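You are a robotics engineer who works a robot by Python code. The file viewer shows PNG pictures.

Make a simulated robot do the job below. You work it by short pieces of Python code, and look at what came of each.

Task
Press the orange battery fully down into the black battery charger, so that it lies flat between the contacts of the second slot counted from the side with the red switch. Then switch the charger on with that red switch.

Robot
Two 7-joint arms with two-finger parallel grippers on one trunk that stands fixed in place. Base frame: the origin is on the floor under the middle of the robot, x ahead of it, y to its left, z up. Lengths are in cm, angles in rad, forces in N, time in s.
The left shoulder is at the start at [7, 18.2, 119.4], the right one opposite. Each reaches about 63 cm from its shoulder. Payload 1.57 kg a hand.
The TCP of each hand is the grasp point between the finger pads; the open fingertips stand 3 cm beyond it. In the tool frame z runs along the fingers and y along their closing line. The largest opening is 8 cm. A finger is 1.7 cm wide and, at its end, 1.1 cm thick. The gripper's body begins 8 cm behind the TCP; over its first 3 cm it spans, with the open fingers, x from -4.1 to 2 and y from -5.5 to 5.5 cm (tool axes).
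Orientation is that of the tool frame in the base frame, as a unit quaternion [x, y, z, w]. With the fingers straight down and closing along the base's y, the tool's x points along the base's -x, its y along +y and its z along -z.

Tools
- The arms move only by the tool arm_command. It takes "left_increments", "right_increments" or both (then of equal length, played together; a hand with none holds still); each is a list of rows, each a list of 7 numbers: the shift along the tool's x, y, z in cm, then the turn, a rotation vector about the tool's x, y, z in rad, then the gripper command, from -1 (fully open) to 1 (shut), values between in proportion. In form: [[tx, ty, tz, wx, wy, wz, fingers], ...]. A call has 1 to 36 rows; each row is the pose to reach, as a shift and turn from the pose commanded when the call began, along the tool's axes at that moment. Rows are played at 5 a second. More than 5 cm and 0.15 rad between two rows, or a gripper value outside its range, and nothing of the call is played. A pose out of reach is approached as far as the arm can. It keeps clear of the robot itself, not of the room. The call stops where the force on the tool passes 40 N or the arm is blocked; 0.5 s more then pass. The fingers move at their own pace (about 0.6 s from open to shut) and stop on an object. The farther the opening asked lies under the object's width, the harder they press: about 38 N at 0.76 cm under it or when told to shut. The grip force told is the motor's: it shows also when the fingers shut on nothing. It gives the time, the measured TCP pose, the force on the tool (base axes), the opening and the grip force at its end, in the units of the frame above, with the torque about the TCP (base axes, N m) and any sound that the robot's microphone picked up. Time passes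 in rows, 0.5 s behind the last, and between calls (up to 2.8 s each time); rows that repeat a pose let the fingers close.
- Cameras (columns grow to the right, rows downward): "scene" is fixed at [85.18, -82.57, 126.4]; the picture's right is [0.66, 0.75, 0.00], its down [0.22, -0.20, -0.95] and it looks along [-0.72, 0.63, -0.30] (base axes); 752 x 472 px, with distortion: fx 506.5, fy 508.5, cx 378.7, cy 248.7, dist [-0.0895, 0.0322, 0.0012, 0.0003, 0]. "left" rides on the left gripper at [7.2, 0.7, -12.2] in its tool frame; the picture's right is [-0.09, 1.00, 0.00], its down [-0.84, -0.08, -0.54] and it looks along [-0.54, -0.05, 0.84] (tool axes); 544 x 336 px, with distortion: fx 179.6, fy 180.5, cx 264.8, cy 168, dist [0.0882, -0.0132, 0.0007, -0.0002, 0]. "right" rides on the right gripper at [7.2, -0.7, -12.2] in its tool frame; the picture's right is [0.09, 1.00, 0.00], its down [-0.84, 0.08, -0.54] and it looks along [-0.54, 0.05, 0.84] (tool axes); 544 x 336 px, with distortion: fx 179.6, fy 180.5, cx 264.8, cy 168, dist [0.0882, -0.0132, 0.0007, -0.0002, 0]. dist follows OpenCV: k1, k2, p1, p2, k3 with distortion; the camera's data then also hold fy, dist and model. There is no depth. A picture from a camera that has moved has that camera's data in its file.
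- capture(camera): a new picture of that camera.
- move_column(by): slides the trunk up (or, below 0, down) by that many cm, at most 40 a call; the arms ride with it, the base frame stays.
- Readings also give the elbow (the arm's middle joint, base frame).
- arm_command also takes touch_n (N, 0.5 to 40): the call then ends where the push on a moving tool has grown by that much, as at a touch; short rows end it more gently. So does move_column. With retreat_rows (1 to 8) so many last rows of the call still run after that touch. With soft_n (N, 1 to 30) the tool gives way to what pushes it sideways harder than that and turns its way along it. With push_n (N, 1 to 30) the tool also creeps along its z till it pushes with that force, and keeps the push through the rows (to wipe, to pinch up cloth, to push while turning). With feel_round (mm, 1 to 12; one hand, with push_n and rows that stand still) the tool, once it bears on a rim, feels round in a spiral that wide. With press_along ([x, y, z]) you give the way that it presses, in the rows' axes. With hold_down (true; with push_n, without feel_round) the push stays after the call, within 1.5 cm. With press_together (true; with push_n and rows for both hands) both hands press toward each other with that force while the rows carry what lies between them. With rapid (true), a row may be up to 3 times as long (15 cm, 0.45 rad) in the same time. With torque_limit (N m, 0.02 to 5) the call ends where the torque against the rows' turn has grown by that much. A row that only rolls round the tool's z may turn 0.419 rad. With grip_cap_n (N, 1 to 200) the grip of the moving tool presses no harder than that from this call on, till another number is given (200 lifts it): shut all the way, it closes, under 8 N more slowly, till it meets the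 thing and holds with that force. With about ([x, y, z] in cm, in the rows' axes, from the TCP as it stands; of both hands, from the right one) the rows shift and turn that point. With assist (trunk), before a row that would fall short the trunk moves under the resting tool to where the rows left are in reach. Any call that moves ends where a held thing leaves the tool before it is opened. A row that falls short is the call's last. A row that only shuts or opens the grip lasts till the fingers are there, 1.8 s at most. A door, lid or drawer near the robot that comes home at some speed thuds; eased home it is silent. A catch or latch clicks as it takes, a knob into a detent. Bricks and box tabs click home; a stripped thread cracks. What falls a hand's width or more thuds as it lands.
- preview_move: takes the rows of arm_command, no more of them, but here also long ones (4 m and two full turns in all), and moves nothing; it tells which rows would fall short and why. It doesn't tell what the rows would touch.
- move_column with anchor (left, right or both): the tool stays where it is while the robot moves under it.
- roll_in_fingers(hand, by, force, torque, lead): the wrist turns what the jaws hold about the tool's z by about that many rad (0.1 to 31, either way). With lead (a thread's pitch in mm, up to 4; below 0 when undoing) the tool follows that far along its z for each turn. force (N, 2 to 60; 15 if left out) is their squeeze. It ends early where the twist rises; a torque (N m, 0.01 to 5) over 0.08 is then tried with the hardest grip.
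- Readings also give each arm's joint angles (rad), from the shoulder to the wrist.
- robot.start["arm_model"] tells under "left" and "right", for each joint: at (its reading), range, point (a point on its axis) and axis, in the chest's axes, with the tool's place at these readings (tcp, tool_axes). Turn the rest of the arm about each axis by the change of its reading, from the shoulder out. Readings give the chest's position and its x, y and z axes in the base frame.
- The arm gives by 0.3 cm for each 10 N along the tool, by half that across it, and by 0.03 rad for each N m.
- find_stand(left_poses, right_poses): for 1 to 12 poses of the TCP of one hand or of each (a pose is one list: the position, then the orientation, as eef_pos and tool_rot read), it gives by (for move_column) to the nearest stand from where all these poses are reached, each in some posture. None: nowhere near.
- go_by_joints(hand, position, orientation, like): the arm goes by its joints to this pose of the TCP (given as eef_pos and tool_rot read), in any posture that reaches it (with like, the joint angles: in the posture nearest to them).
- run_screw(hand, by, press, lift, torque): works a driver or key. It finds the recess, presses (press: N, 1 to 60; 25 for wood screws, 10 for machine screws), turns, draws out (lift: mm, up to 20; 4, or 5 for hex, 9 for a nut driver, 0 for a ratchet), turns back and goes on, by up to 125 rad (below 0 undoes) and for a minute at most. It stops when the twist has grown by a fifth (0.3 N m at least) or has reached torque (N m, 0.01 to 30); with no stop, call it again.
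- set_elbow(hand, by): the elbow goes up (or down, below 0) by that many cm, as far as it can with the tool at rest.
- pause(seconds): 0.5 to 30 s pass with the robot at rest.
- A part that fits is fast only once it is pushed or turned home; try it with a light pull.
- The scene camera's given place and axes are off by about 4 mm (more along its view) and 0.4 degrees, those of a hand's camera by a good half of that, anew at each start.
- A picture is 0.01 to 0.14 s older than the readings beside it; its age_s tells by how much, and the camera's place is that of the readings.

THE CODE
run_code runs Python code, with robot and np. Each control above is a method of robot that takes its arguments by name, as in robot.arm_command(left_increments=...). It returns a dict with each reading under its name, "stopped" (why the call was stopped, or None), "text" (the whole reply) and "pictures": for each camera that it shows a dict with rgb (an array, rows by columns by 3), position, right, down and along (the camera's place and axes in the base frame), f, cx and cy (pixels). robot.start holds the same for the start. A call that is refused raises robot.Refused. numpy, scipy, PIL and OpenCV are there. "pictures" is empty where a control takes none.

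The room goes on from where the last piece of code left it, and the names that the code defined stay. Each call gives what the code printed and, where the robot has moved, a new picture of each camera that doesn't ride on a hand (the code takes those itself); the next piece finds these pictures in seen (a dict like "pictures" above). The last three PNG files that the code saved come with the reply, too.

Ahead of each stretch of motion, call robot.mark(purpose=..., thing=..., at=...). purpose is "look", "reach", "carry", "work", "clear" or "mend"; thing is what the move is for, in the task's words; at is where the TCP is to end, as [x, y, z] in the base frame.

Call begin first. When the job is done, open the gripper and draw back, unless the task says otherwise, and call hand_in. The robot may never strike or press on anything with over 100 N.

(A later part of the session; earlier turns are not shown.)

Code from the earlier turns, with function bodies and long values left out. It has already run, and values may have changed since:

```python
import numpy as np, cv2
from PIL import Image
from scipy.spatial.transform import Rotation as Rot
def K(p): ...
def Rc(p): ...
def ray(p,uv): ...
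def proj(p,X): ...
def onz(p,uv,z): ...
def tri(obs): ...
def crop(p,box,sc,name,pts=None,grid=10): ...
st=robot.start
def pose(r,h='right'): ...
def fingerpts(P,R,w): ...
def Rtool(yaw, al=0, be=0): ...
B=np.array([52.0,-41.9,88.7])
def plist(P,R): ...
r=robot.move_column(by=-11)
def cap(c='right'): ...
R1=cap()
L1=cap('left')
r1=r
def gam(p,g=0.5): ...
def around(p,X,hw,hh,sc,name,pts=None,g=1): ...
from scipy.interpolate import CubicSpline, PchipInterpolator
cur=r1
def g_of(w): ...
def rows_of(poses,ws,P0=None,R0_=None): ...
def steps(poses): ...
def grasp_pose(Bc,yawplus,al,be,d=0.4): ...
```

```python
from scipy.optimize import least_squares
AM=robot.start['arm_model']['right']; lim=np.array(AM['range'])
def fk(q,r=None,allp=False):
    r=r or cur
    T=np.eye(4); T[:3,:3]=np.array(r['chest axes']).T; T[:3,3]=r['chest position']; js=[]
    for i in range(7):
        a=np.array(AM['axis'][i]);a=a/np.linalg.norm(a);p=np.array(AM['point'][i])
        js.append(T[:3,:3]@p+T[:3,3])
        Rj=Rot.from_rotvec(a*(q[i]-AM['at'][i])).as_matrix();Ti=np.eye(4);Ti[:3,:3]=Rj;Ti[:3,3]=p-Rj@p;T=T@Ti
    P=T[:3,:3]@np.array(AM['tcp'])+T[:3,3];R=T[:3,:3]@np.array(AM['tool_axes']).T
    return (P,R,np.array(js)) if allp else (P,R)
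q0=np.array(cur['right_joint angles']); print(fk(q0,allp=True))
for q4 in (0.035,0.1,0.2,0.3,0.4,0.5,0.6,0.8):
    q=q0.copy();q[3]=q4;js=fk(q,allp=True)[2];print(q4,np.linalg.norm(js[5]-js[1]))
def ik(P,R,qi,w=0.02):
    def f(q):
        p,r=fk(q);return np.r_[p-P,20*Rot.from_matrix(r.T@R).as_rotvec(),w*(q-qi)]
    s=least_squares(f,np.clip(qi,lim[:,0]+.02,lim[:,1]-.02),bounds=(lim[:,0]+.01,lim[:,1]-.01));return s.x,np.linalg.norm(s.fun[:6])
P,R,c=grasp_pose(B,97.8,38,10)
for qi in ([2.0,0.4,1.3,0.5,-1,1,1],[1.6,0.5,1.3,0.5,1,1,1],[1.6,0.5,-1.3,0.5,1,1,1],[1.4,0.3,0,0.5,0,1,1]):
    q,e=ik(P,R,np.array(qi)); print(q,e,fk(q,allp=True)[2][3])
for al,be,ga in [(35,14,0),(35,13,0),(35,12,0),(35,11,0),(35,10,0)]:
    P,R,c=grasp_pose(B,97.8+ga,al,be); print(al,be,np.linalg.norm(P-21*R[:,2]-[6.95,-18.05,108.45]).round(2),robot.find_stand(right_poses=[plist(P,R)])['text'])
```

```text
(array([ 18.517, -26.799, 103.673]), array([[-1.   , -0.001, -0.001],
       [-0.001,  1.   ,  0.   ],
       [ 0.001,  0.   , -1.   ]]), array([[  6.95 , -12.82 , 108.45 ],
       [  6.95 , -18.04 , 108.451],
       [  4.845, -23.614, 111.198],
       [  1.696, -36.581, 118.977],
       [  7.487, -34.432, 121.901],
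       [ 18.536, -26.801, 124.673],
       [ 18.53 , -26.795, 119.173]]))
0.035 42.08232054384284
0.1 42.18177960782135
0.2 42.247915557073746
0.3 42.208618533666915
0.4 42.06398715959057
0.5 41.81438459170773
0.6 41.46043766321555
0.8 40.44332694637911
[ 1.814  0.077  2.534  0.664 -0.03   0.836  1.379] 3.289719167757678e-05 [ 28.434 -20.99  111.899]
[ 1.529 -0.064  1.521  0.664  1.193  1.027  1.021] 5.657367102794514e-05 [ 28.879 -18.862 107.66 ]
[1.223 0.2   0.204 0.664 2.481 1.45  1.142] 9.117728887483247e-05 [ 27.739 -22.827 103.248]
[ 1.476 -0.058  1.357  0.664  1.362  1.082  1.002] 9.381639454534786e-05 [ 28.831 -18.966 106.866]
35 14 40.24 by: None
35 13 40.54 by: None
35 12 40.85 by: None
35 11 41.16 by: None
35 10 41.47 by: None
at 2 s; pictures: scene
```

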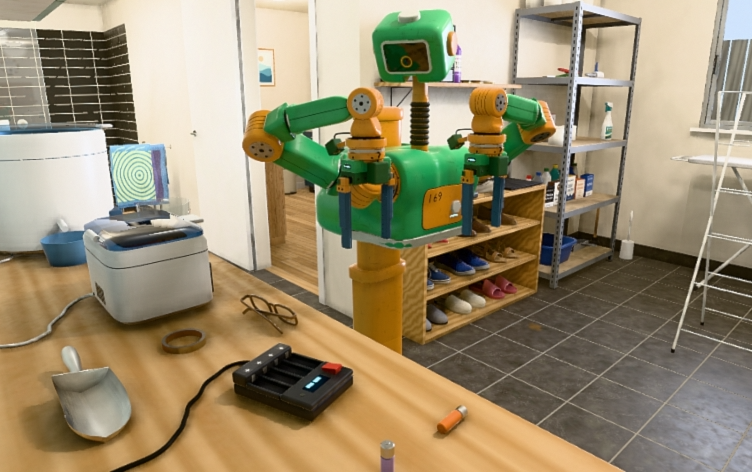

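```python
Pg,Rg,c=grasp_pose(B,97.8,38,10)
Ph=Pg-Rg[:,2]*5
for qi in ([1.6,0.6,-1.5,0.8,-1,1,1],[2.0,0.6,-2.0,0.8,-0.5,1,1],[1.3,0.6,-1.0,0.8,-1.5,1,1]):
    q,e=ik(Ph,Rg,np.array(qi)); print('hover',q,round(e,3),fk(q,allp=True)[2][3])
    q2,e=ik(Pg,Rg,q); print('grasp',q2,round(e,3),fk(q2,allp=True)[2][3])
    Pc,Rc_,_=grasp_pose(np.array([31,-51.6,90.5]),199.6,38,0)
    q3=q2
    for s in np.linspace(0,1,11)[1:]:
        p,r_,_=grasp_pose(B*(1-s)+s*np.array([31,-51.6,90.5])+[0,0,5*np.sin(np.pi*s)],97.8+101.8*s,38,10*(1-s)); q3,e=ik(p,r_,q3)
    print('charger',q3,round(e,3),fk(q3,allp=True)[2][3])
qh,e=ik(Ph,Rg,np.array([1.8,0.6,-1.7,0.8,-0.8,1,1]))
for s in np.linspace(0,1,11):
    p,r_,js=fk(q0*(1-s)+qh*s,allp=True); print(s.round(1),p,r_[:,2],np.degrees(np.arctan2(r_[1,0],r_[0,0])).round(0),p+r_@[7.2,-.7,-12.2],js[3])
```

```text
hover [ 1.866  0.585 -2.094  0.931 -1.848  1.409  1.853] 0.0 [ 25.719 -28.49  112.998]
grasp [ 1.705  0.536 -2.085  0.663 -1.833  1.251  1.73 ] 0.0 [ 26.692 -27.526 110.011]
charger [ 2.386  1.754 -2.013  0.898 -1.295  1.505 -1.158] 0.0 [  6.274 -39.887 106.343]
hover [ 2.019  0.46  -2.556  0.931 -1.475  1.213  1.871] 0.0 [ 25.887 -26.63  115.504]
grasp [ 1.813  0.45  -2.529  0.663 -1.447  1.112  1.74 ] 0.0 [ 27.026 -26.383 111.531]
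charger [ 2.792  1.804 -2.198  0.898 -1.504  1.608 -1.14 ] 0.0 [  7.049 -39.71  104.902]
hover [ 1.595  0.632 -1.458  0.931 -2.313  1.623  1.733] 0.0 [ 25.877 -29.148 109.172]
grasp [ 1.512  0.57  -1.467  0.663 -2.322  1.409  1.639] 0.0 [ 26.515 -27.967 107.536]
charger [ 1.727  1.726 -1.608  0.898 -1.048  1.393 -1.206] 0.0 [  5.803 -39.967 108.188]
0.0 [ 18.517 -26.799 103.673] [-0.001  0.    -1.   ] -180.0 [ 11.329 -27.508 115.879] [  1.696 -36.581 118.977]
0.1 [ 22.006 -27.257 102.6  ] [ 0.072  0.21  -0.975] 149.0 [ 14.595 -26.72  114.681] [  2.882 -38.402 115.594]
0.2 [ 25.55  -27.595 100.728] [ 0.11   0.364 -0.925] 121.0 [ 20.036 -26.376 113.739] [  4.941 -39.528 112.503]
0.3 [ 29.029 -27.414  98.049] [ 0.112  0.458 -0.882] 91.0 [ 26.822 -26.583 112.035] [  7.706 -39.932 109.979]
0.4 [ 32.254 -26.68   94.797] [ 0.084  0.493 -0.866] 59.0 [ 33.848 -26.94  108.888] [ 10.941 -39.632 108.226]
0.5 [ 35.079 -25.801  91.343] [ 0.04   0.464 -0.885] 32.0 [ 39.992 -27.299 104.564] [ 14.367 -38.679 107.364]
0.6 [ 37.569 -25.506  88.168] [-0.002  0.366 -0.931] 10.0 [ 44.536 -28.098 100.247] [ 17.702 -37.158 107.415]
0.7 [ 40.051 -26.53   85.941] [-0.016  0.196 -0.98 ] -13.0 [ 47.411 -29.891  97.59 ] [ 20.69  -35.168 108.321]
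0.8 [ 42.968 -29.244  85.602] [ 0.015 -0.04  -0.999] -37.0 [ 48.933 -32.557  98.037] [ 23.123 -32.817 109.954]
0.9 [ 46.523 -33.358  88.292] [ 0.099 -0.317 -0.943] -60.0 [ 49.281 -35.092 102.097] [ 24.854 -30.204 112.143]
1.0 [ 50.317 -37.835  95.03 ] [ 0.219 -0.591 -0.776] -90.0 [ 48.334 -36.252 108.985] [ 25.797 -27.418 114.695]
at 2 s; pictures: none, as the robot has not moved
```

```python
def spline_path(keys,n):
    # keys: rows of (s, x,y,z, yaw, al, be)
    k=np.array(keys,float); f=PchipInterpolator(k[:,0],k[:,1:])
    out=[]
    for s in np.linspace(k[0,0],k[-1,0],n+1)[1:]:
        v=f(s); out.append((v[:3],Rtool(*v[3:])))
    return out
P0,_=pose(cur)
for via in ([28,-44,100,120,0,0],[28,-44,98,120,0,0],[28,-46,97,130,20,0],[30,-46,97,130,30,0],[30,-36,98,120,0,0],[32,-40,96,110,25,0],[32,-46,96,120,40,0]):
    ps=spline_path([[0,*P0,180,0,0],[0.35,*via],[1,*Ph,-82.2,-38,-10]],34)+[(Pg,Rg)]
    t=robot.preview_move(right_increments=rows_of(ps,3))
    print(via,np.round(steps(ps),2),t['text'][:300])
print(t.keys())
```

```text
[28, -44, 100, 120, 0, 0] [5.   0.22] right hand would fall short: row 34, 35 (row 34: joint 1, 2 at its end (1 is at the shoulder); short by 0.3 cm and 0.035 rad; another posture of the arm reaches the last pose; with assist the robot looks for a place from which the rows are in reach)
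[28, -44, 98, 120, 0, 0] [5.   0.22] right hand would fall short: row 34, 35 (row 34: joint 1, 2 at its end (1 is at the shoulder); short by 0.3 cm and 0.035 rad; another posture of the arm reaches the last pose; with assist the robot looks for a place from which the rows are in reach)
[28, -46, 97, 130, 20, 0] [5.   0.26] right hand would fall short: row 23, 24, 25, 26, 27, 28, 29 (row 23: the arm is stretched; short by 0.9 cm and 0.14 rad; another posture of the arm reaches the last pose; with assist the robot looks for a place from which the rows are in reach)
[30, -46, 97, 130, 30, 0] [5.   0.27] right hand would fall short: row 22, 23, 24, 25, 26, 27, 28, 29, 30, 31 (row 22: the arm is stretched; short by 0.7 cm and 0.105 rad; another posture of the arm reaches the last pose; with assist the robot looks for a place from which the rows are in reach)
[30, -36, 98, 120, 0, 0] [5.   0.22] right hand would fall short: row 35 (row 35: joint 1, 2 at its end (1 is at the shoulder); short by 4.6 cm and 0.035 rad; another posture of the arm reaches the last pose; with assist the robot looks for a place from which the rows are in reach)
[32, -40, 96, 110, 25, 0] [5.   0.22] right hand would fall short: row 21, 22, 23, 24, 25, 26, 27, 28, 35 (row 21: joint 1, 2 at its end (1 is at the shoulder); short by 0.6 cm and 0.07 rad; another posture of the arm reaches the last pose; with assist the robot looks for a place from which the rows are in reach)
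[32, -46, 96, 120, 40, 0] [5.   0.26] right hand would fall short: row 21, 22, 23, 24, 25, 26, 27, 28, 29, 30, 31, 32, 33 (row 21: the arm is stretched; short by 1.1 cm and 0.175 rad; another posture of the arm reaches the last pose; with assist the robot looks for a place from which the rows are in reach)
dict_keys(['stopped', 'text', 'right hand would fall short', 'pictures'])
at 2 s; pictures: scene
```

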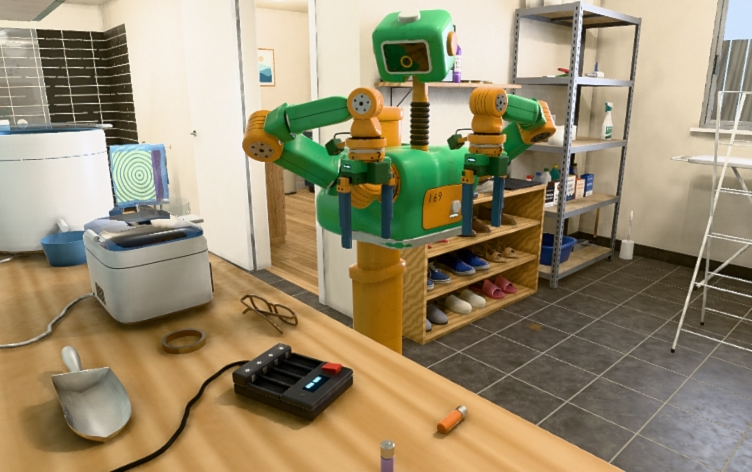

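```python
for via in ([31,-42,99,110,8,0],[32,-42,98,115,5,0],[33,-43,98,120,8,0]):
  for j1 in (1.2,1.8,2.3):
    Pv=np.array(via[:3],float);Rv=Rtool(*via[3:])
    qv,e=ik(Pv,Rv,np.array([j1,1.25,-(j1-0.6),1.5,-1.2,1.7,-1.8]))
    tr=[fk(q0*(1-s)+qv*s) for s in np.linspace(0,1,7)]
    print(via,qv,round(e,3),'elbow',fk(qv,allp=True)[2][3]); print('   ',[tuple(np.round(p,0).tolist()) for p,_ in tr], 'cam',Pv+Rv@[7.2,-.7,-12.2])
```

```text
[31, -42, 99, 110, 8, 0] [ 1.98   1.424 -1.516  1.538 -1.671  1.997 -1.857] 0.0 elbow [ 11.86  -39.322 110.718]
    [(19.0, -27.0, 104.0), (21.0, -30.0, 103.0), (23.0, -33.0, 102.0), (25.0, -35.0, 101.0), (28.0, -37.0, 99.0), (30.0, -39.0, 98.0), (31.0, -42.0, 99.0)] cam [ 27.323 -33.944 110.079]
[31, -42, 99, 110, 8, 0] [ 1.98   1.424 -1.516  1.538 -1.671  1.997 -1.857] 0.0 elbow [ 11.86  -39.322 110.718]
    [(19.0, -27.0, 104.0), (21.0, -30.0, 103.0), (23.0, -33.0, 102.0), (25.0, -35.0, 101.0), (28.0, -37.0, 99.0), (30.0, -39.0, 98.0), (31.0, -42.0, 99.0)] cam [ 27.323 -33.944 110.079]
[31, -42, 99, 110, 8, 0] [ 2.26   1.419 -1.839  1.538 -1.627  1.952 -1.853] 0.0 elbow [ 11.513 -39.309 111.447]
    [(19.0, -27.0, 104.0), (21.0, -30.0, 103.0), (23.0, -32.0, 102.0), (26.0, -34.0, 100.0), (28.0, -36.0, 98.0), (30.0, -39.0, 98.0), (31.0, -42.0, 99.0)] cam [ 27.323 -33.944 110.079]
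[32, -42, 98, 115, 5, 0] [ 1.711  1.379 -1.248  1.437 -1.696  1.997 -1.991] 0.0 elbow [ 13.035 -39.079 110.032]
    [(19.0, -27.0, 104.0), (21.0, -30.0, 104.0), (24.0, -33.0, 103.0), (26.0, -36.0, 101.0), (28.0, -38.0, 100.0), (30.0, -40.0, 98.0), (32.0, -42.0, 98.0)] cam [ 27.885 -34.832 109.526]
[32, -42, 98, 115, 5, 0] [ 1.791  1.383 -1.345  1.437 -1.677  1.981 -1.989] 0.0 elbow [ 12.907 -39.094 110.299]
    [(19.0, -27.0, 104.0), (21.0, -30.0, 104.0), (24.0, -33.0, 103.0), (26.0, -35.0, 101.0), (28.0, -38.0, 99.0), (30.0, -40.0, 98.0), (32.0, -42.0, 98.0)] cam [ 27.885 -34.832 109.526]
[32, -42, 98, 115, 5, 0] [ 2.226  1.38  -1.872  1.437 -1.581  1.893 -1.984] 0.0 elbow [ 12.299 -39.083 111.732]
    [(19.0, -27.0, 104.0), (21.0, -30.0, 103.0), (24.0, -32.0, 102.0), (26.0, -34.0, 100.0), (29.0, -36.0, 98.0), (31.0, -38.0, 97.0), (32.0, -42.0, 98.0)] cam [ 27.885 -34.832 109.526]
[33, -43, 98, 120, 8, 0] [ 1.542  1.351 -1.04   1.415 -1.798  1.997 -2.115] 0.0 elbow [ 13.628 -38.937 109.395]
    [(19.0, -27.0, 104.0), (22.0, -30.0, 104.0), (25.0, -33.0, 103.0), (27.0, -36.0, 102.0), (29.0, -39.0, 100.0), (31.0, -41.0, 99.0), (33.0, -43.0, 98.0)] cam [ 27.98  -35.705 109.079]
[33, -43, 98, 120, 8, 0] [ 1.795  1.371 -1.358  1.415 -1.727  1.938 -2.103] 0.0 elbow [ 13.15  -39.019 110.354]
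    [(19.0, -27.0, 104.0), (22.0, -30.0, 104.0), (24.0, -33.0, 103.0), (27.0, -36.0, 101.0), (29.0, -38.0, 99.0), (31.0, -40.0, 98.0), (33.0, -43.0, 98.0)] cam [ 27.98  -35.705 109.079]
[33, -43, 98, 120, 8, 0] [ 2.223  1.367 -1.884  1.415 -1.623  1.846 -2.093] 0.0 elbow [ 12.533 -39.002 111.856]
    [(19.0, -27.0, 104.0), (21.0, -30.0, 103.0), (24.0, -32.0, 102.0), (27.0, -34.0, 100.0), (30.0, -36.0, 98.0), (32.0, -39.0, 97.0), (33.0, -43.0, 98.0)] cam [ 27.98  -35.705 109.079]
at 2 s; pictures: none, as the robot has not moved
```

```python
Pv=np.array([33,-45.5,99.]);Rv=Rtool(130,2,3)
qv,e=ik(Pv,Rv,np.array([1.8,1.3,-1.4,1.2,-1.6,1.8,-2.2]))
tr=np.array([fk(q0*(1-s)+qv*s)[0] for s in np.linspace(0,1,9)]);print(qv,e,tr)
assert e<0.01 and tr[:,2].min()>97 and qv[1]<1.45
robot.mark(purpose='reach',thing='orange battery',at=Pv.tolist())
cur=robot.go_by_joints(hand='right',position=Pv.tolist(),orientation=Rot.from_matrix(Rv).as_quat().tolist(),like=qv.tolist())
def show(r): print('\n'.join(l for l in r['text'].split('\n') if not l.startswith('left') and not l.startswith('chest axes')),'\nstopped:',r['stopped'])
show(cur); r2=cur
R2=cap();S2=cap('scene')
Image.fromarray(R2['rgb']).resize((1088,672),Image.LANCZOS).save('b.png')
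around(R2,[32,-52,90],65,55,8,'a.png',g=0.55)
```

```text
[ 1.904  1.28  -1.419  1.025 -1.717  1.964 -2.544] 2.9446557320908277e-05 [[ 18.517 -26.799 103.673]
 [ 21.455 -29.379 104.354]
 [ 23.965 -32.265 104.252]
 [ 26.211 -35.038 103.366]
 [ 28.275 -37.458 101.941]
 [ 30.123 -39.509 100.367]
 [ 31.637 -41.365  99.078]
 [ 32.656 -43.29   98.497]
 [ 33.    -45.5    99.   ]]
t: 4.3
right_eef_pos: [33.06, -45.67, 98.87]
right_tool_rot: [0.424, 0.905, 0.017, 0.026]
right_force: [0.7, 0.7, 0.4]
right_ft_torque: [-0.04, 0.01, 0.01]
right_grip_width: 8.0
right_grip_force: 0.0
right_joint angles: [1.918, 1.29, -1.433, 1.052, -1.705, 1.967, -2.522]
right_elbow: [14.59, -38.69, 111.65]
trunk travel left (down, up): [-72.1, 21.9]
chest position: [0.33, -0.24, 108.54] 
stopped: None
at 4 s; pictures: scene, b.png, a.png
```

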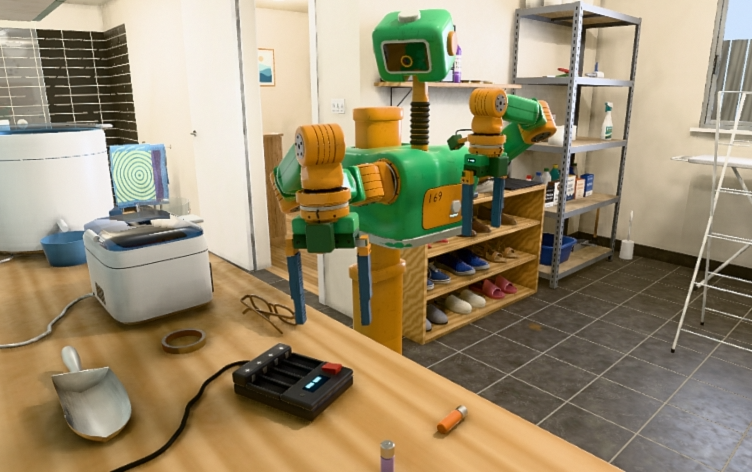

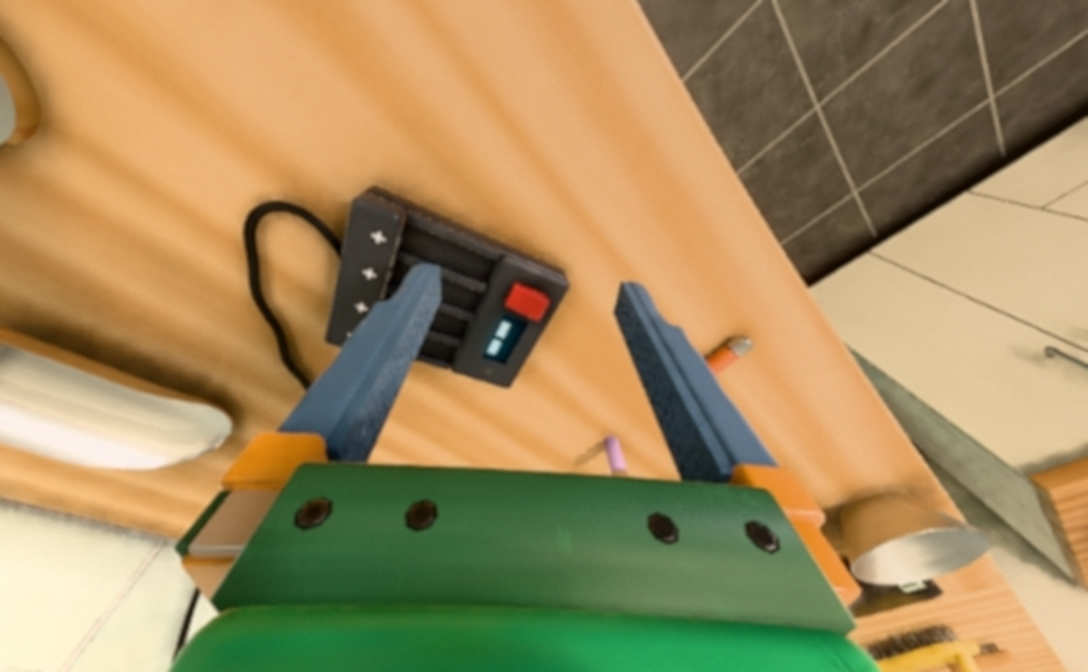

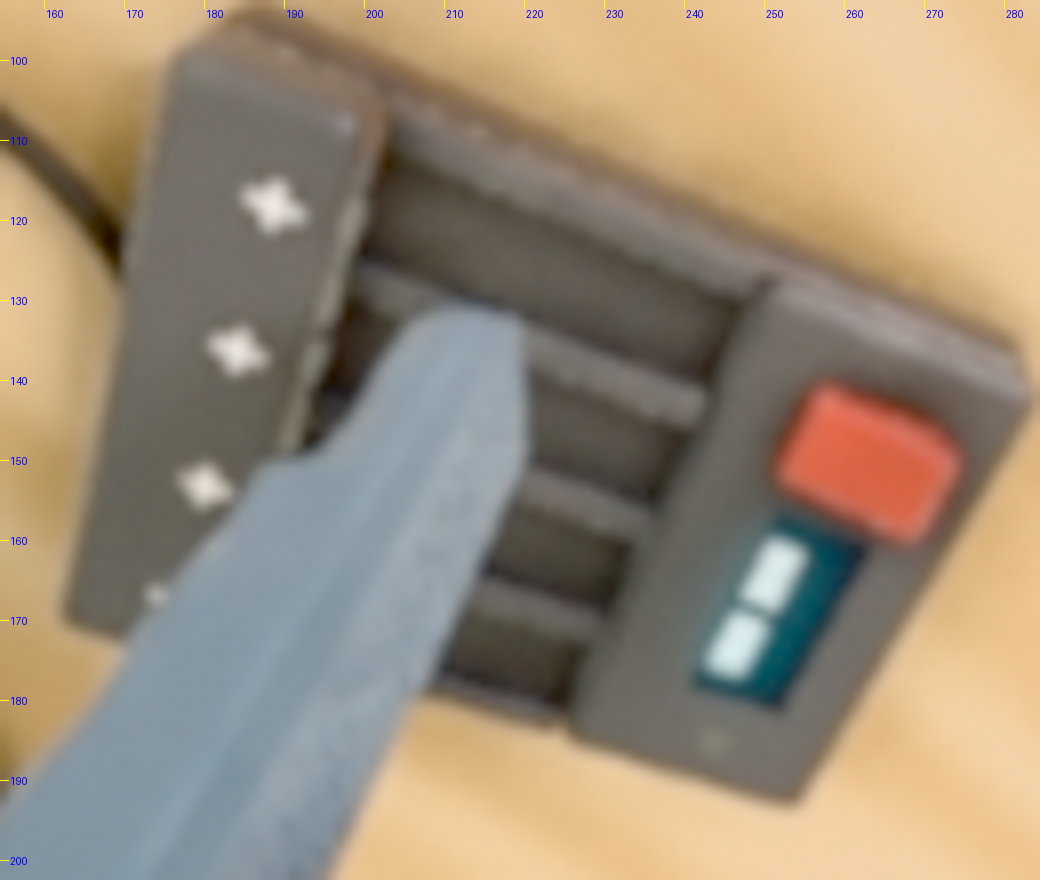

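```python
def cen(p,uv,rad=4,ch=None):
    im=p['rgb'].astype(float); g=im[...,2] if ch is None else im[...,ch]
    u,v=uv
    for _ in range(4):
        yy,xx=np.mgrid[0:g.shape[0],0:g.shape[1]]; m=(xx-u)**2+(yy-v)**2<=rad**2
        t=(g[m].max()+np.percentile(g[m],15))/2*0.85; w=np.clip(g-t,0,None)*m
        u,v=(w*xx).sum()/w.sum(),(w*yy).sum()/w.sum()
    return (round(u,2),round(v,2))
F={
'plus1':[('S0',(280.6,347.6)),('L0',(10.4,113.4)),('R0',(141.8,127.7)),('R1',(98,155.2)),('R2',(188.6,118.2))],
'plus2':[('S0',(270,354.5)),('R0',(130.8,130.2)),('R1',(83.2,158.7)),('R2',(184.2,136.4))],
'plus3':[('S0',(258.6,362.1)),('R0',(119.6,132.9)),('R1',(67.7,162.1)),('R2',(180,153.2))],
'plus4':[('S0',(246.8,369.7)),('R0',(108.8,135.6)),('R1',(53,165.5))],
'd1':[('S0',(316.6,378.8)),('L0',(53,156.6)),('R0',(154.7,164.8)),('R1',(121.5,198.3)),('R2',(251.3,164.2))],
'd2':[('S0',(309,385)),('L0',(47,159.4)),('R0',(147.7,166.5)),('R1',(112.7,200.4)),('R2',(246.6,173.2))],
'led':[('S0',(301.7,394)),('R2',(243.8,185))],
}
for k in ['plus1','plus2','plus3','plus4']:
    n=[(c,cen(globals()[c],uv,3.5)) for c,uv in F[k]]; print(k,[(c,np.round(np.array(a)-b,1).tolist()) for (c,a),(_,b) in zip(n,F[k])]); F[k]=n
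crop(S2,(280,270,385,335),11,'a.png',proj(S2,fingerpts(*pose(cur),8)))
around(R2,B,25,20,20,'b.png')
around(L1,B,25,20,20,'c.png')
```

```text
plus1 [('S0', [0.1, 0.0]), ('L0', [0.1, -0.1]), ('R0', [0.2, 0.2]), ('R1', [-0.1, 0.2]), ('R2', [0.0, -0.0])]
plus2 [('S0', [0.2, 0.1]), ('R0', [0.3, 0.2]), ('R1', [-0.1, 0.0]), ('R2', [-0.1, -0.1])]
plus3 [('S0', [-0.2, 0.2]), ('R0', [0.1, 0.1]), ('R1', [0.1, 0.0]), ('R2', [0.2, 0.1])]
plus4 [('S0', [0.2, 0.1]), ('R0', [0.2, 0.0]), ('R1', [-0.0, -0.1])]
at 4 s; pictures: a.png, b.png, c.png
```

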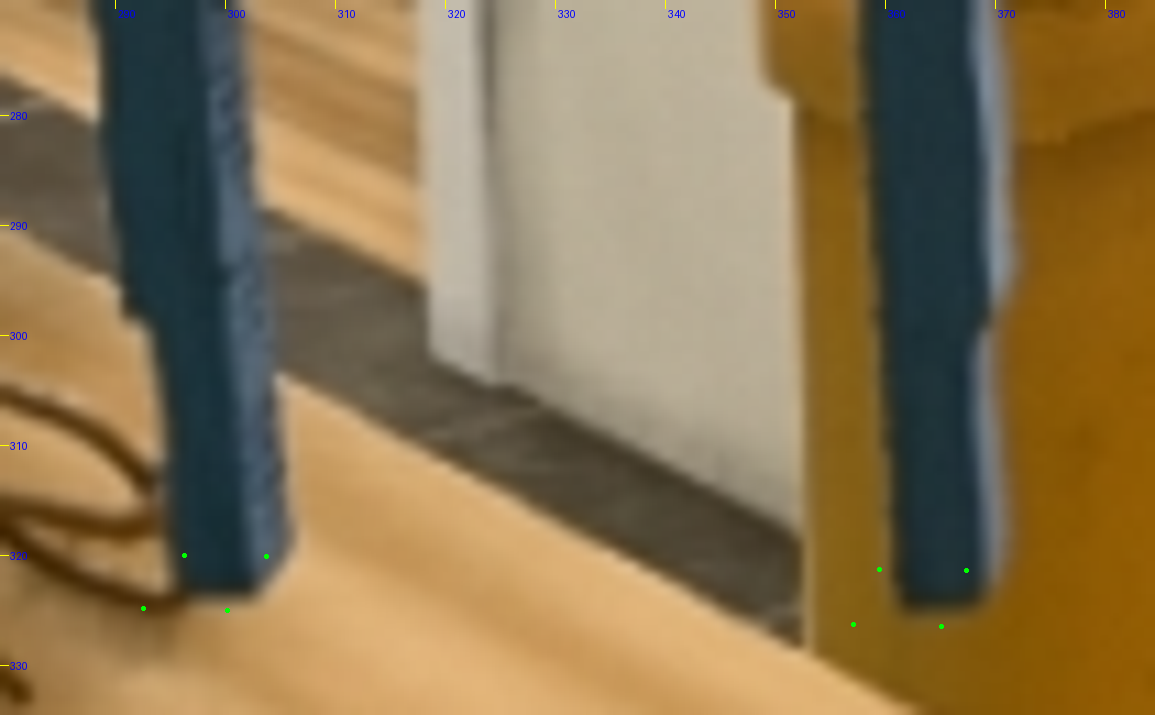

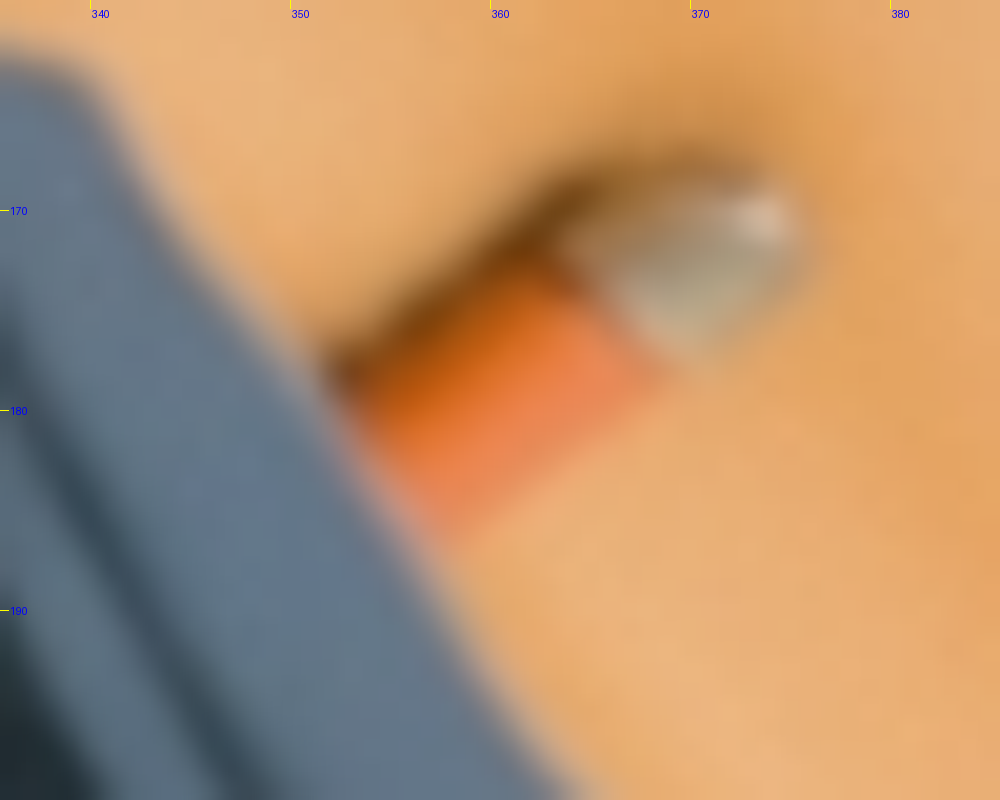

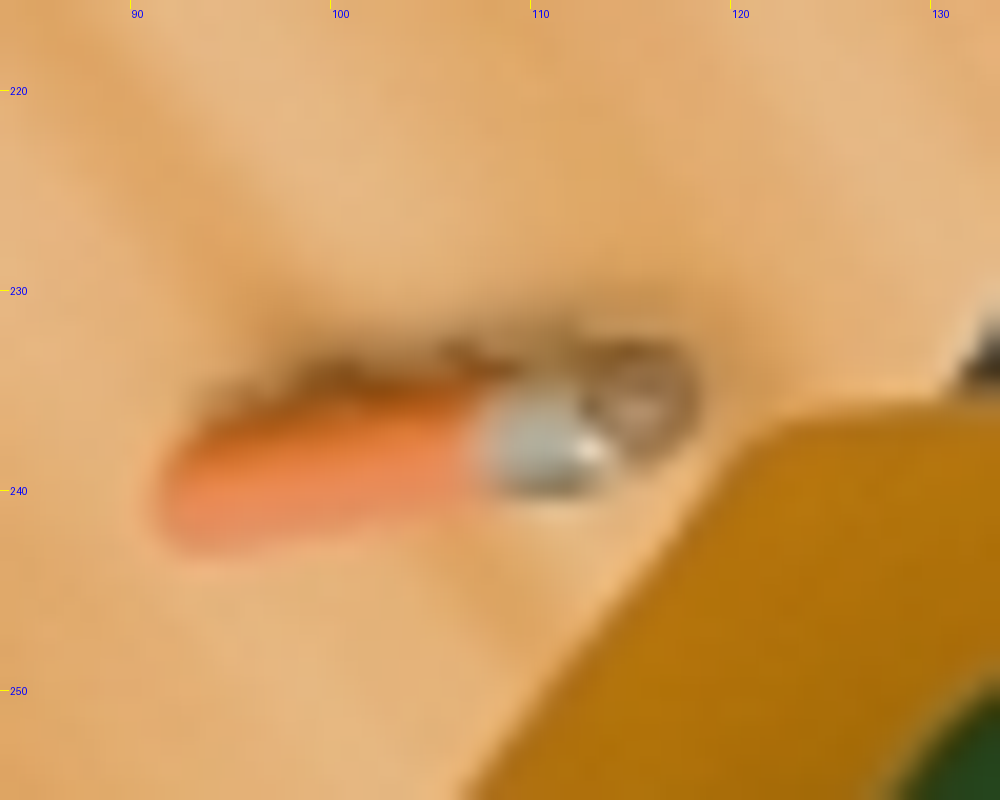

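```python
def tipc(r,h,s,w=8):
    P,R=pose(r,h); return P+R@np.array([0,s*(w/2+.55),3])
KN=[]
def addk(c,r,h,offs,sig=0.6,w=8):
    p=globals()[c]; T=sorted([tipc(r,h,s,w) for s in (-1,1)],key=lambda X:proj(p,X)[0,0])
    for X,o in zip(T,offs): KN.append((c,X,proj(p,X)[0]+o,sig))
addk('S0',r2,'right',[(2.5,-.7),(3.5,-.8)]);addk('S0',st,'right',[(1.9,0),(1.6,0)]);addk('S0',st,'left',[(1.7,-.5),(1.3,-.5)])
addk('R0',st,'right',[(-.1,-.7),(.9,-.7)])
F['bplus']=[('S0',(462.3,410)),('L1',(115.5,235.7)),('R2',(372.5,170.7)),('L0',(144.5,200.2))]
F['bminus']=[('S0',(441.5,427.8)),('L1',(94.3,240.3)),('L0',(129.3,202.8))]
def corr(p,x):
    q=dict(p);R=Rc(p);q['position']=np.array(p['position'])+R@x[:3];R=R@Rot.from_rotvec(x[3:6]).as_matrix();q['right'],q['down'],q['along']=R.T;return q
def BA():
    global CX,XP
    keys=list(F);X0=np.array([tri([(globals()[c],uv) for c,uv in F[k]])[0] for k in keys])
    def f(x):
        cx={'S':x[:6],'R':x[6:12],'L':x[12:18]};X=x[18:].reshape(-1,3);res=[]
        for k,Xk in zip(keys,X):
            sg=0.3 if k.startswith('plus') or k in('d1','d2') else 0.7
            for c,uv in F[k]: res+=list((proj(corr(globals()[c],cx[c[0]]),Xk)[0]-uv)/sg)
        for c,Xk,uv,sg in KN: res+=list((proj(corr(globals()[c],cx[c[0]]),Xk)[0]-uv)/sg)
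        res+=list(x[:6]/[.3,.3,.6,.005,.005,.005])+list(x[6:12]/[.15,.15,.3,.003,.003,.003])+list(x[12:18]/[.15,.15,.3,.003,.003,.003])
        return np.array(res)
    s=least_squares(f,np.r_[np.zeros(18),X0.ravel()],x_scale='jac');x=s.x
    CX={'S':x[:6],'R':x[6:12],'L':x[12:18]};XP=dict(zip(keys,x[18:].reshape(-1,3)))
    print('rms',np.sqrt(np.mean(s.fun**2)),np.abs(s.fun).max(),CX)
    for k in keys: print(k,XP[k])
BA()
def C(p,t): return corr(p,CX[t])
d=XP['bplus']-XP['bminus'];print(np.linalg.norm(d),np.degrees(np.arctan2(d[1],d[0])))
d=XP['plus1']-XP['plus4'];print(np.linalg.norm(d)/3,np.degrees(np.arctan2(d[1],d[0])))
crop(gam(S2,0.55),(225,335,360,425),10,'a.png')
```

```text
rms 0.6568513787921223 1.5992418106897681 {'S': array([-0.48 ,  0.298,  0.196,  0.003,  0.001,  0.006]), 'R': array([-0.003, -0.026,  0.256, -0.004, -0.001, -0.003]), 'L': array([ 0.049, -0.043,  0.236,  0.002,  0.002, -0.001])}
plus1 [ 27.235 -50.652  91.486]
plus2 [ 28.002 -52.81   91.494]
plus3 [ 28.819 -55.074  91.473]
plus4 [ 29.564 -57.2    91.509]
d1 [ 36.309 -50.837  90.685]
d2 [ 36.871 -52.403  90.689]
led [ 37.98  -54.223  90.674]
bplus [ 51.611 -39.941  88.695]
bminus [ 52.326 -44.485  88.817]
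4.601934694646229 98.94452289989478
2.3167250531287684 109.57836857383406
at 4 s; pictures: a.png
```

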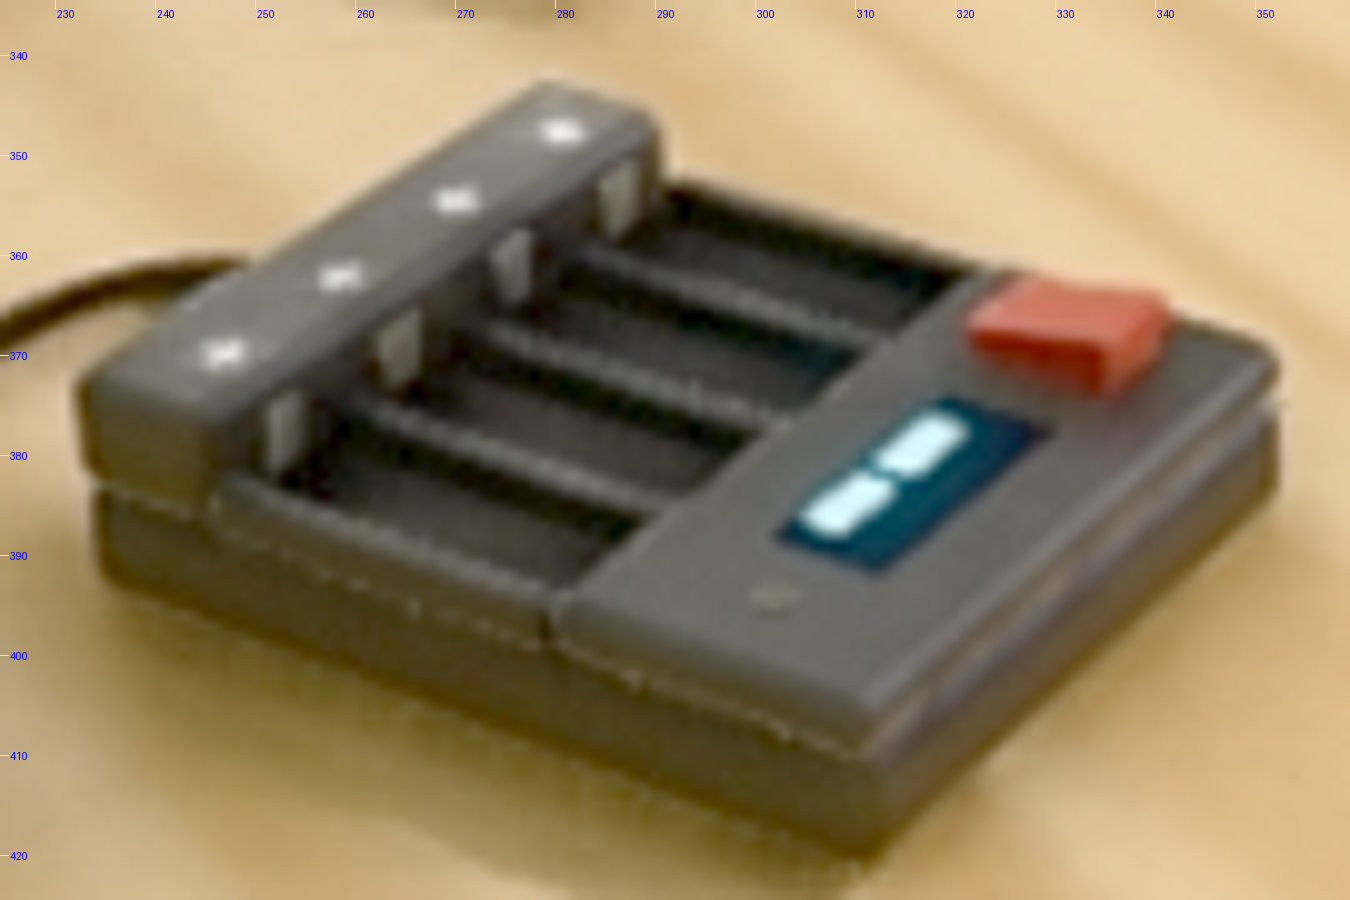

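```python
def setframe():
    global O,eu,ev,cyaw
    Pp=np.array([XP['plus%d'%i] for i in (1,2,3,4)]); d=np.polyfit([1,0,-1,-2],Pp,1)
    O=d[1].copy();O[2]=0; ev=d[0].copy();ev[2]=0;ev/=np.linalg.norm(ev);eu=np.array([ev[1],-ev[0],0]);cyaw=np.degrees(np.arctan2(eu[1],eu[0]));print(O,cyaw)
setframe()
def W(u,v,z): return O+u*eu+v*ev+np.array([0,0,z])
def UV(X): return np.array([(X-O)@eu,(X-O)@ev,X[2]])
def onpl(p,uv,n,val):
    o,d=ray(p,uv);t=(val-(o-O)@n)/(d@n);return UV(o+t*d)
def rect(p,z,name,ur=(-2.5,12),vr=(-7,5),sc=80,g=0.55):
    from PIL import ImageDraw
    us=np.arange(ur[0],ur[1],1/sc);vs=np.arange(vr[1],vr[0],-1/sc);U,V=np.meshgrid(us,vs)
    X=O+U[...,None]*eu+V[...,None]*ev+[0,0,z];m=proj(p,X.reshape(-1,3)).reshape(*U.shape,2).astype(np.float32)
    im=Image.fromarray(cv2.remap(gam(p,g)['rgb'],m[...,0],m[...,1],cv2.INTER_CUBIC));d=ImageDraw.Draw(im)
    for u in range(int(np.ceil(ur[0])),int(np.ceil(ur[1]))):
        d.text(((u-ur[0])*sc,2),str(u),fill=(0,0,255))
        for v in range(int(np.ceil(vr[0])),int(np.ceil(vr[1]))):
            x,y=(u-ur[0])*sc,(vr[1]-v)*sc;d.ellipse([x-1.5,y-1.5,x+1.5,y+1.5],fill=(0,255,0));d.text((2,y-5),str(v),fill=(0,0,255))
    im.save(name)
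Sc=C(S2,'S')
rect(Sc,90.65,'a.png');rect(C(R2,'R'),90.65,'b.png')
print('contact2 top/bot',onpl(Sc,(275.3,358.3),ev,0),onpl(Sc,(276.2,364.3),ev,0))
print('contact1 top/bot',onpl(Sc,(286.1,351.5),ev,2.32),onpl(Sc,(287,357.4),ev,2.32))
print('contact4 top/bot',onpl(Sc,(252.7,374),ev,-4.64),onpl(Sc,(253.6,381),ev,-4.64))
for n,uv in dict(bot=(311,421),seam=(310.5,410),top=(311,404.5),botL=(235,392),seamL=(245,386),seamM=(279,399.5),wallM=(277,394)).items(): print(n,onpl(Sc,uv,ev,-5.95))
```

```text
[ 28.015 -52.838   0.   ] 19.605135220970723
contact2 top/bot [ 0.912 -0.    91.176] [ 0.987 -0.    90.259]
contact1 top/bot [ 0.953  2.32  91.131] [ 1.04   2.32  90.213]
contact4 top/bot [ 0.952 -4.64  91.153] [ 0.988 -4.64  90.115]
bot [11.115 -5.95  88.324]
seam [11.14  -5.95  89.899]
top [11.265 -5.95  90.712]
botL [-1.298 -5.95  88.452]
seamL [ 0.669 -5.95  89.981]
seamM [ 6.304 -5.95  89.792]
wallM [ 6.051 -5.95  90.505]
at 4 s; pictures: a.png, b.png
```

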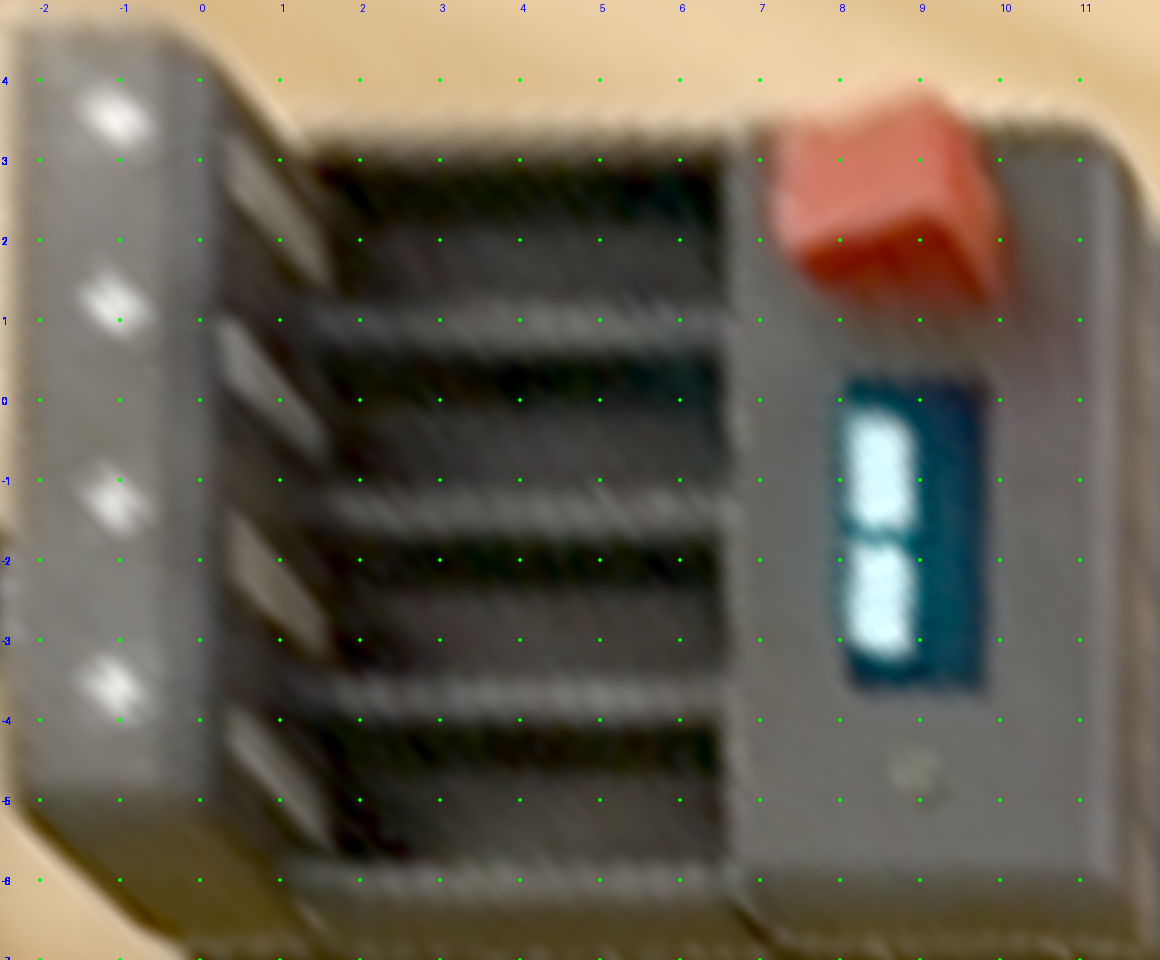

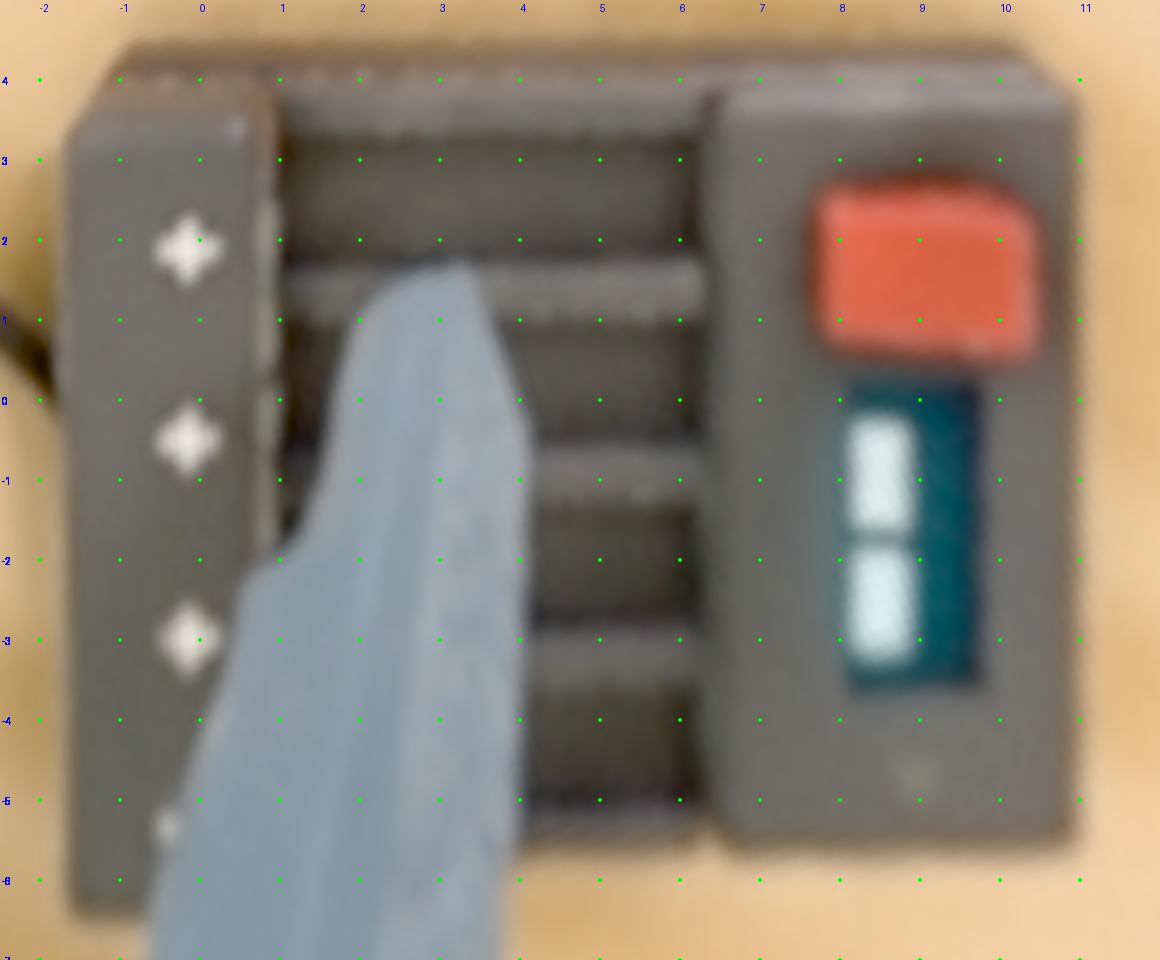

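```python
B=(XP['bplus']+XP['bminus'])/2;print(B)
P0,_=pose(cur)
for al,be in [(38,10),(38,9),(38,8),(38,7),(42,7),(42,6),(34,10),(30,12)]:
    Pg,Rg,c=grasp_pose(B,99.5,al,be);Ph=Pg-Rg[:,2]*4.5
    ps=spline_path([[0,*P0,130,2,3],[0.5,41.5,-40,98,24,-14,10],[1,*Ph,-80.5,-al,-be]],34)+[(Pg,Rg)]
    t=robot.preview_move(right_increments=rows_of(ps,3))
    print(al,be,np.round(steps(ps),2),np.linalg.norm(Pg-21*Rg[:,2]-[7.15,-18.25,108.5]).round(2),t['text'][:200])
```

```text
[ 51.969 -42.213  88.756]
38 10 [4.5  0.12] 40.65 every row is in reach
38 9 [4.5  0.12] 40.95 every row is in reach
38 8 [4.5  0.12] 41.24 every row is in reach
38 7 [4.5  0.12] 41.54 every row is in reach
42 7 [4.5  0.12] 41.17 every row is in reach
42 6 [4.5  0.12] 41.46 every row is in reach
34 10 [4.5  0.12] 41.09 every row is in reach
30 12 [4.5  0.12] 41.01 every row is in reach
at 4 s; pictures: scene
```

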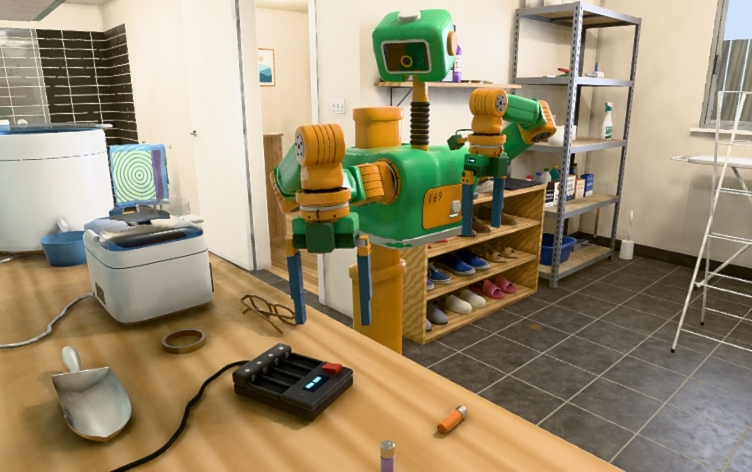

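```python
AL,BE=36,8
Pg,Rg,c=grasp_pose(B,99.5,AL,BE);Ph=Pg-Rg[:,2]*3.5
ps=spline_path([[0,*P0,130,2,3],[0.5,41.5,-40,97.5,24,-14,10],[1,*Ph,-80.5,-AL,-BE]],30)
ws=np.interp(np.arange(30),[0,24,29],[7.8,2.8,2.8])
print(steps(ps),robot.preview_move(right_increments=rows_of(ps+[(Pg,Rg)],3))['text'],min(fingerpts(P,R,w)[:,2].min() for (P,R),w in zip(ps,ws)))
robot.mark(purpose='reach',thing='orange battery',at=Pg.tolist())
cur=robot.arm_command(right_increments=rows_of(ps,ws));show(cur);r3=cur
R3=cap();S3=cap('scene');print(Ph,Rot.from_matrix(Rg).as_quat())
Image.fromarray(R3['rgb']).resize((1088,672),Image.LANCZOS).save('b.png')
around(C(R3,'R'),B,50,45,10,'a.png',pts=np.r_[[XP['bplus'],XP['bminus']],fingerpts(*pose(cur),cur['right_grip_width'])])
around(C(S3,'S'),B+[0,0,1.5],50,45,10,'c.png',pts=np.r_[[XP['bplus'],XP['bminus']],fingerpts(*pose(cur),cur['right_grip_width'])])
```

```text
(np.float64(0.7623415867565018), 0.13224556877400567) every row is in reach 90.8156546068434
t: 11.5
right_eef_pos: [50.75, -38.91, 94.08]
right_tool_rot: [0.712, -0.627, 0.279, 0.148]
right_force: [-0.3, 0.1, 0.2]
right_ft_torque: [0.01, 0.0, -0.03]
right_grip_width: 2.69
right_grip_force: 0.1
right_joint angles: [1.625, 0.634, -1.527, 0.859, -2.225, 1.56, 1.648]
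right_elbow: [25.95, -29.39, 109.34]
right joints allow a turn about the tool's z of: [1.396, -4.712]
trunk travel left (down, up): [-72.1, 21.9]
chest position: [0.29, -0.06, 108.37] 
stopped: None
[ 50.716 -39.246  94.062] [ 0.71  -0.629  0.278  0.149]
at 11 s; pictures: scene, b.png, a.png, c.png
```

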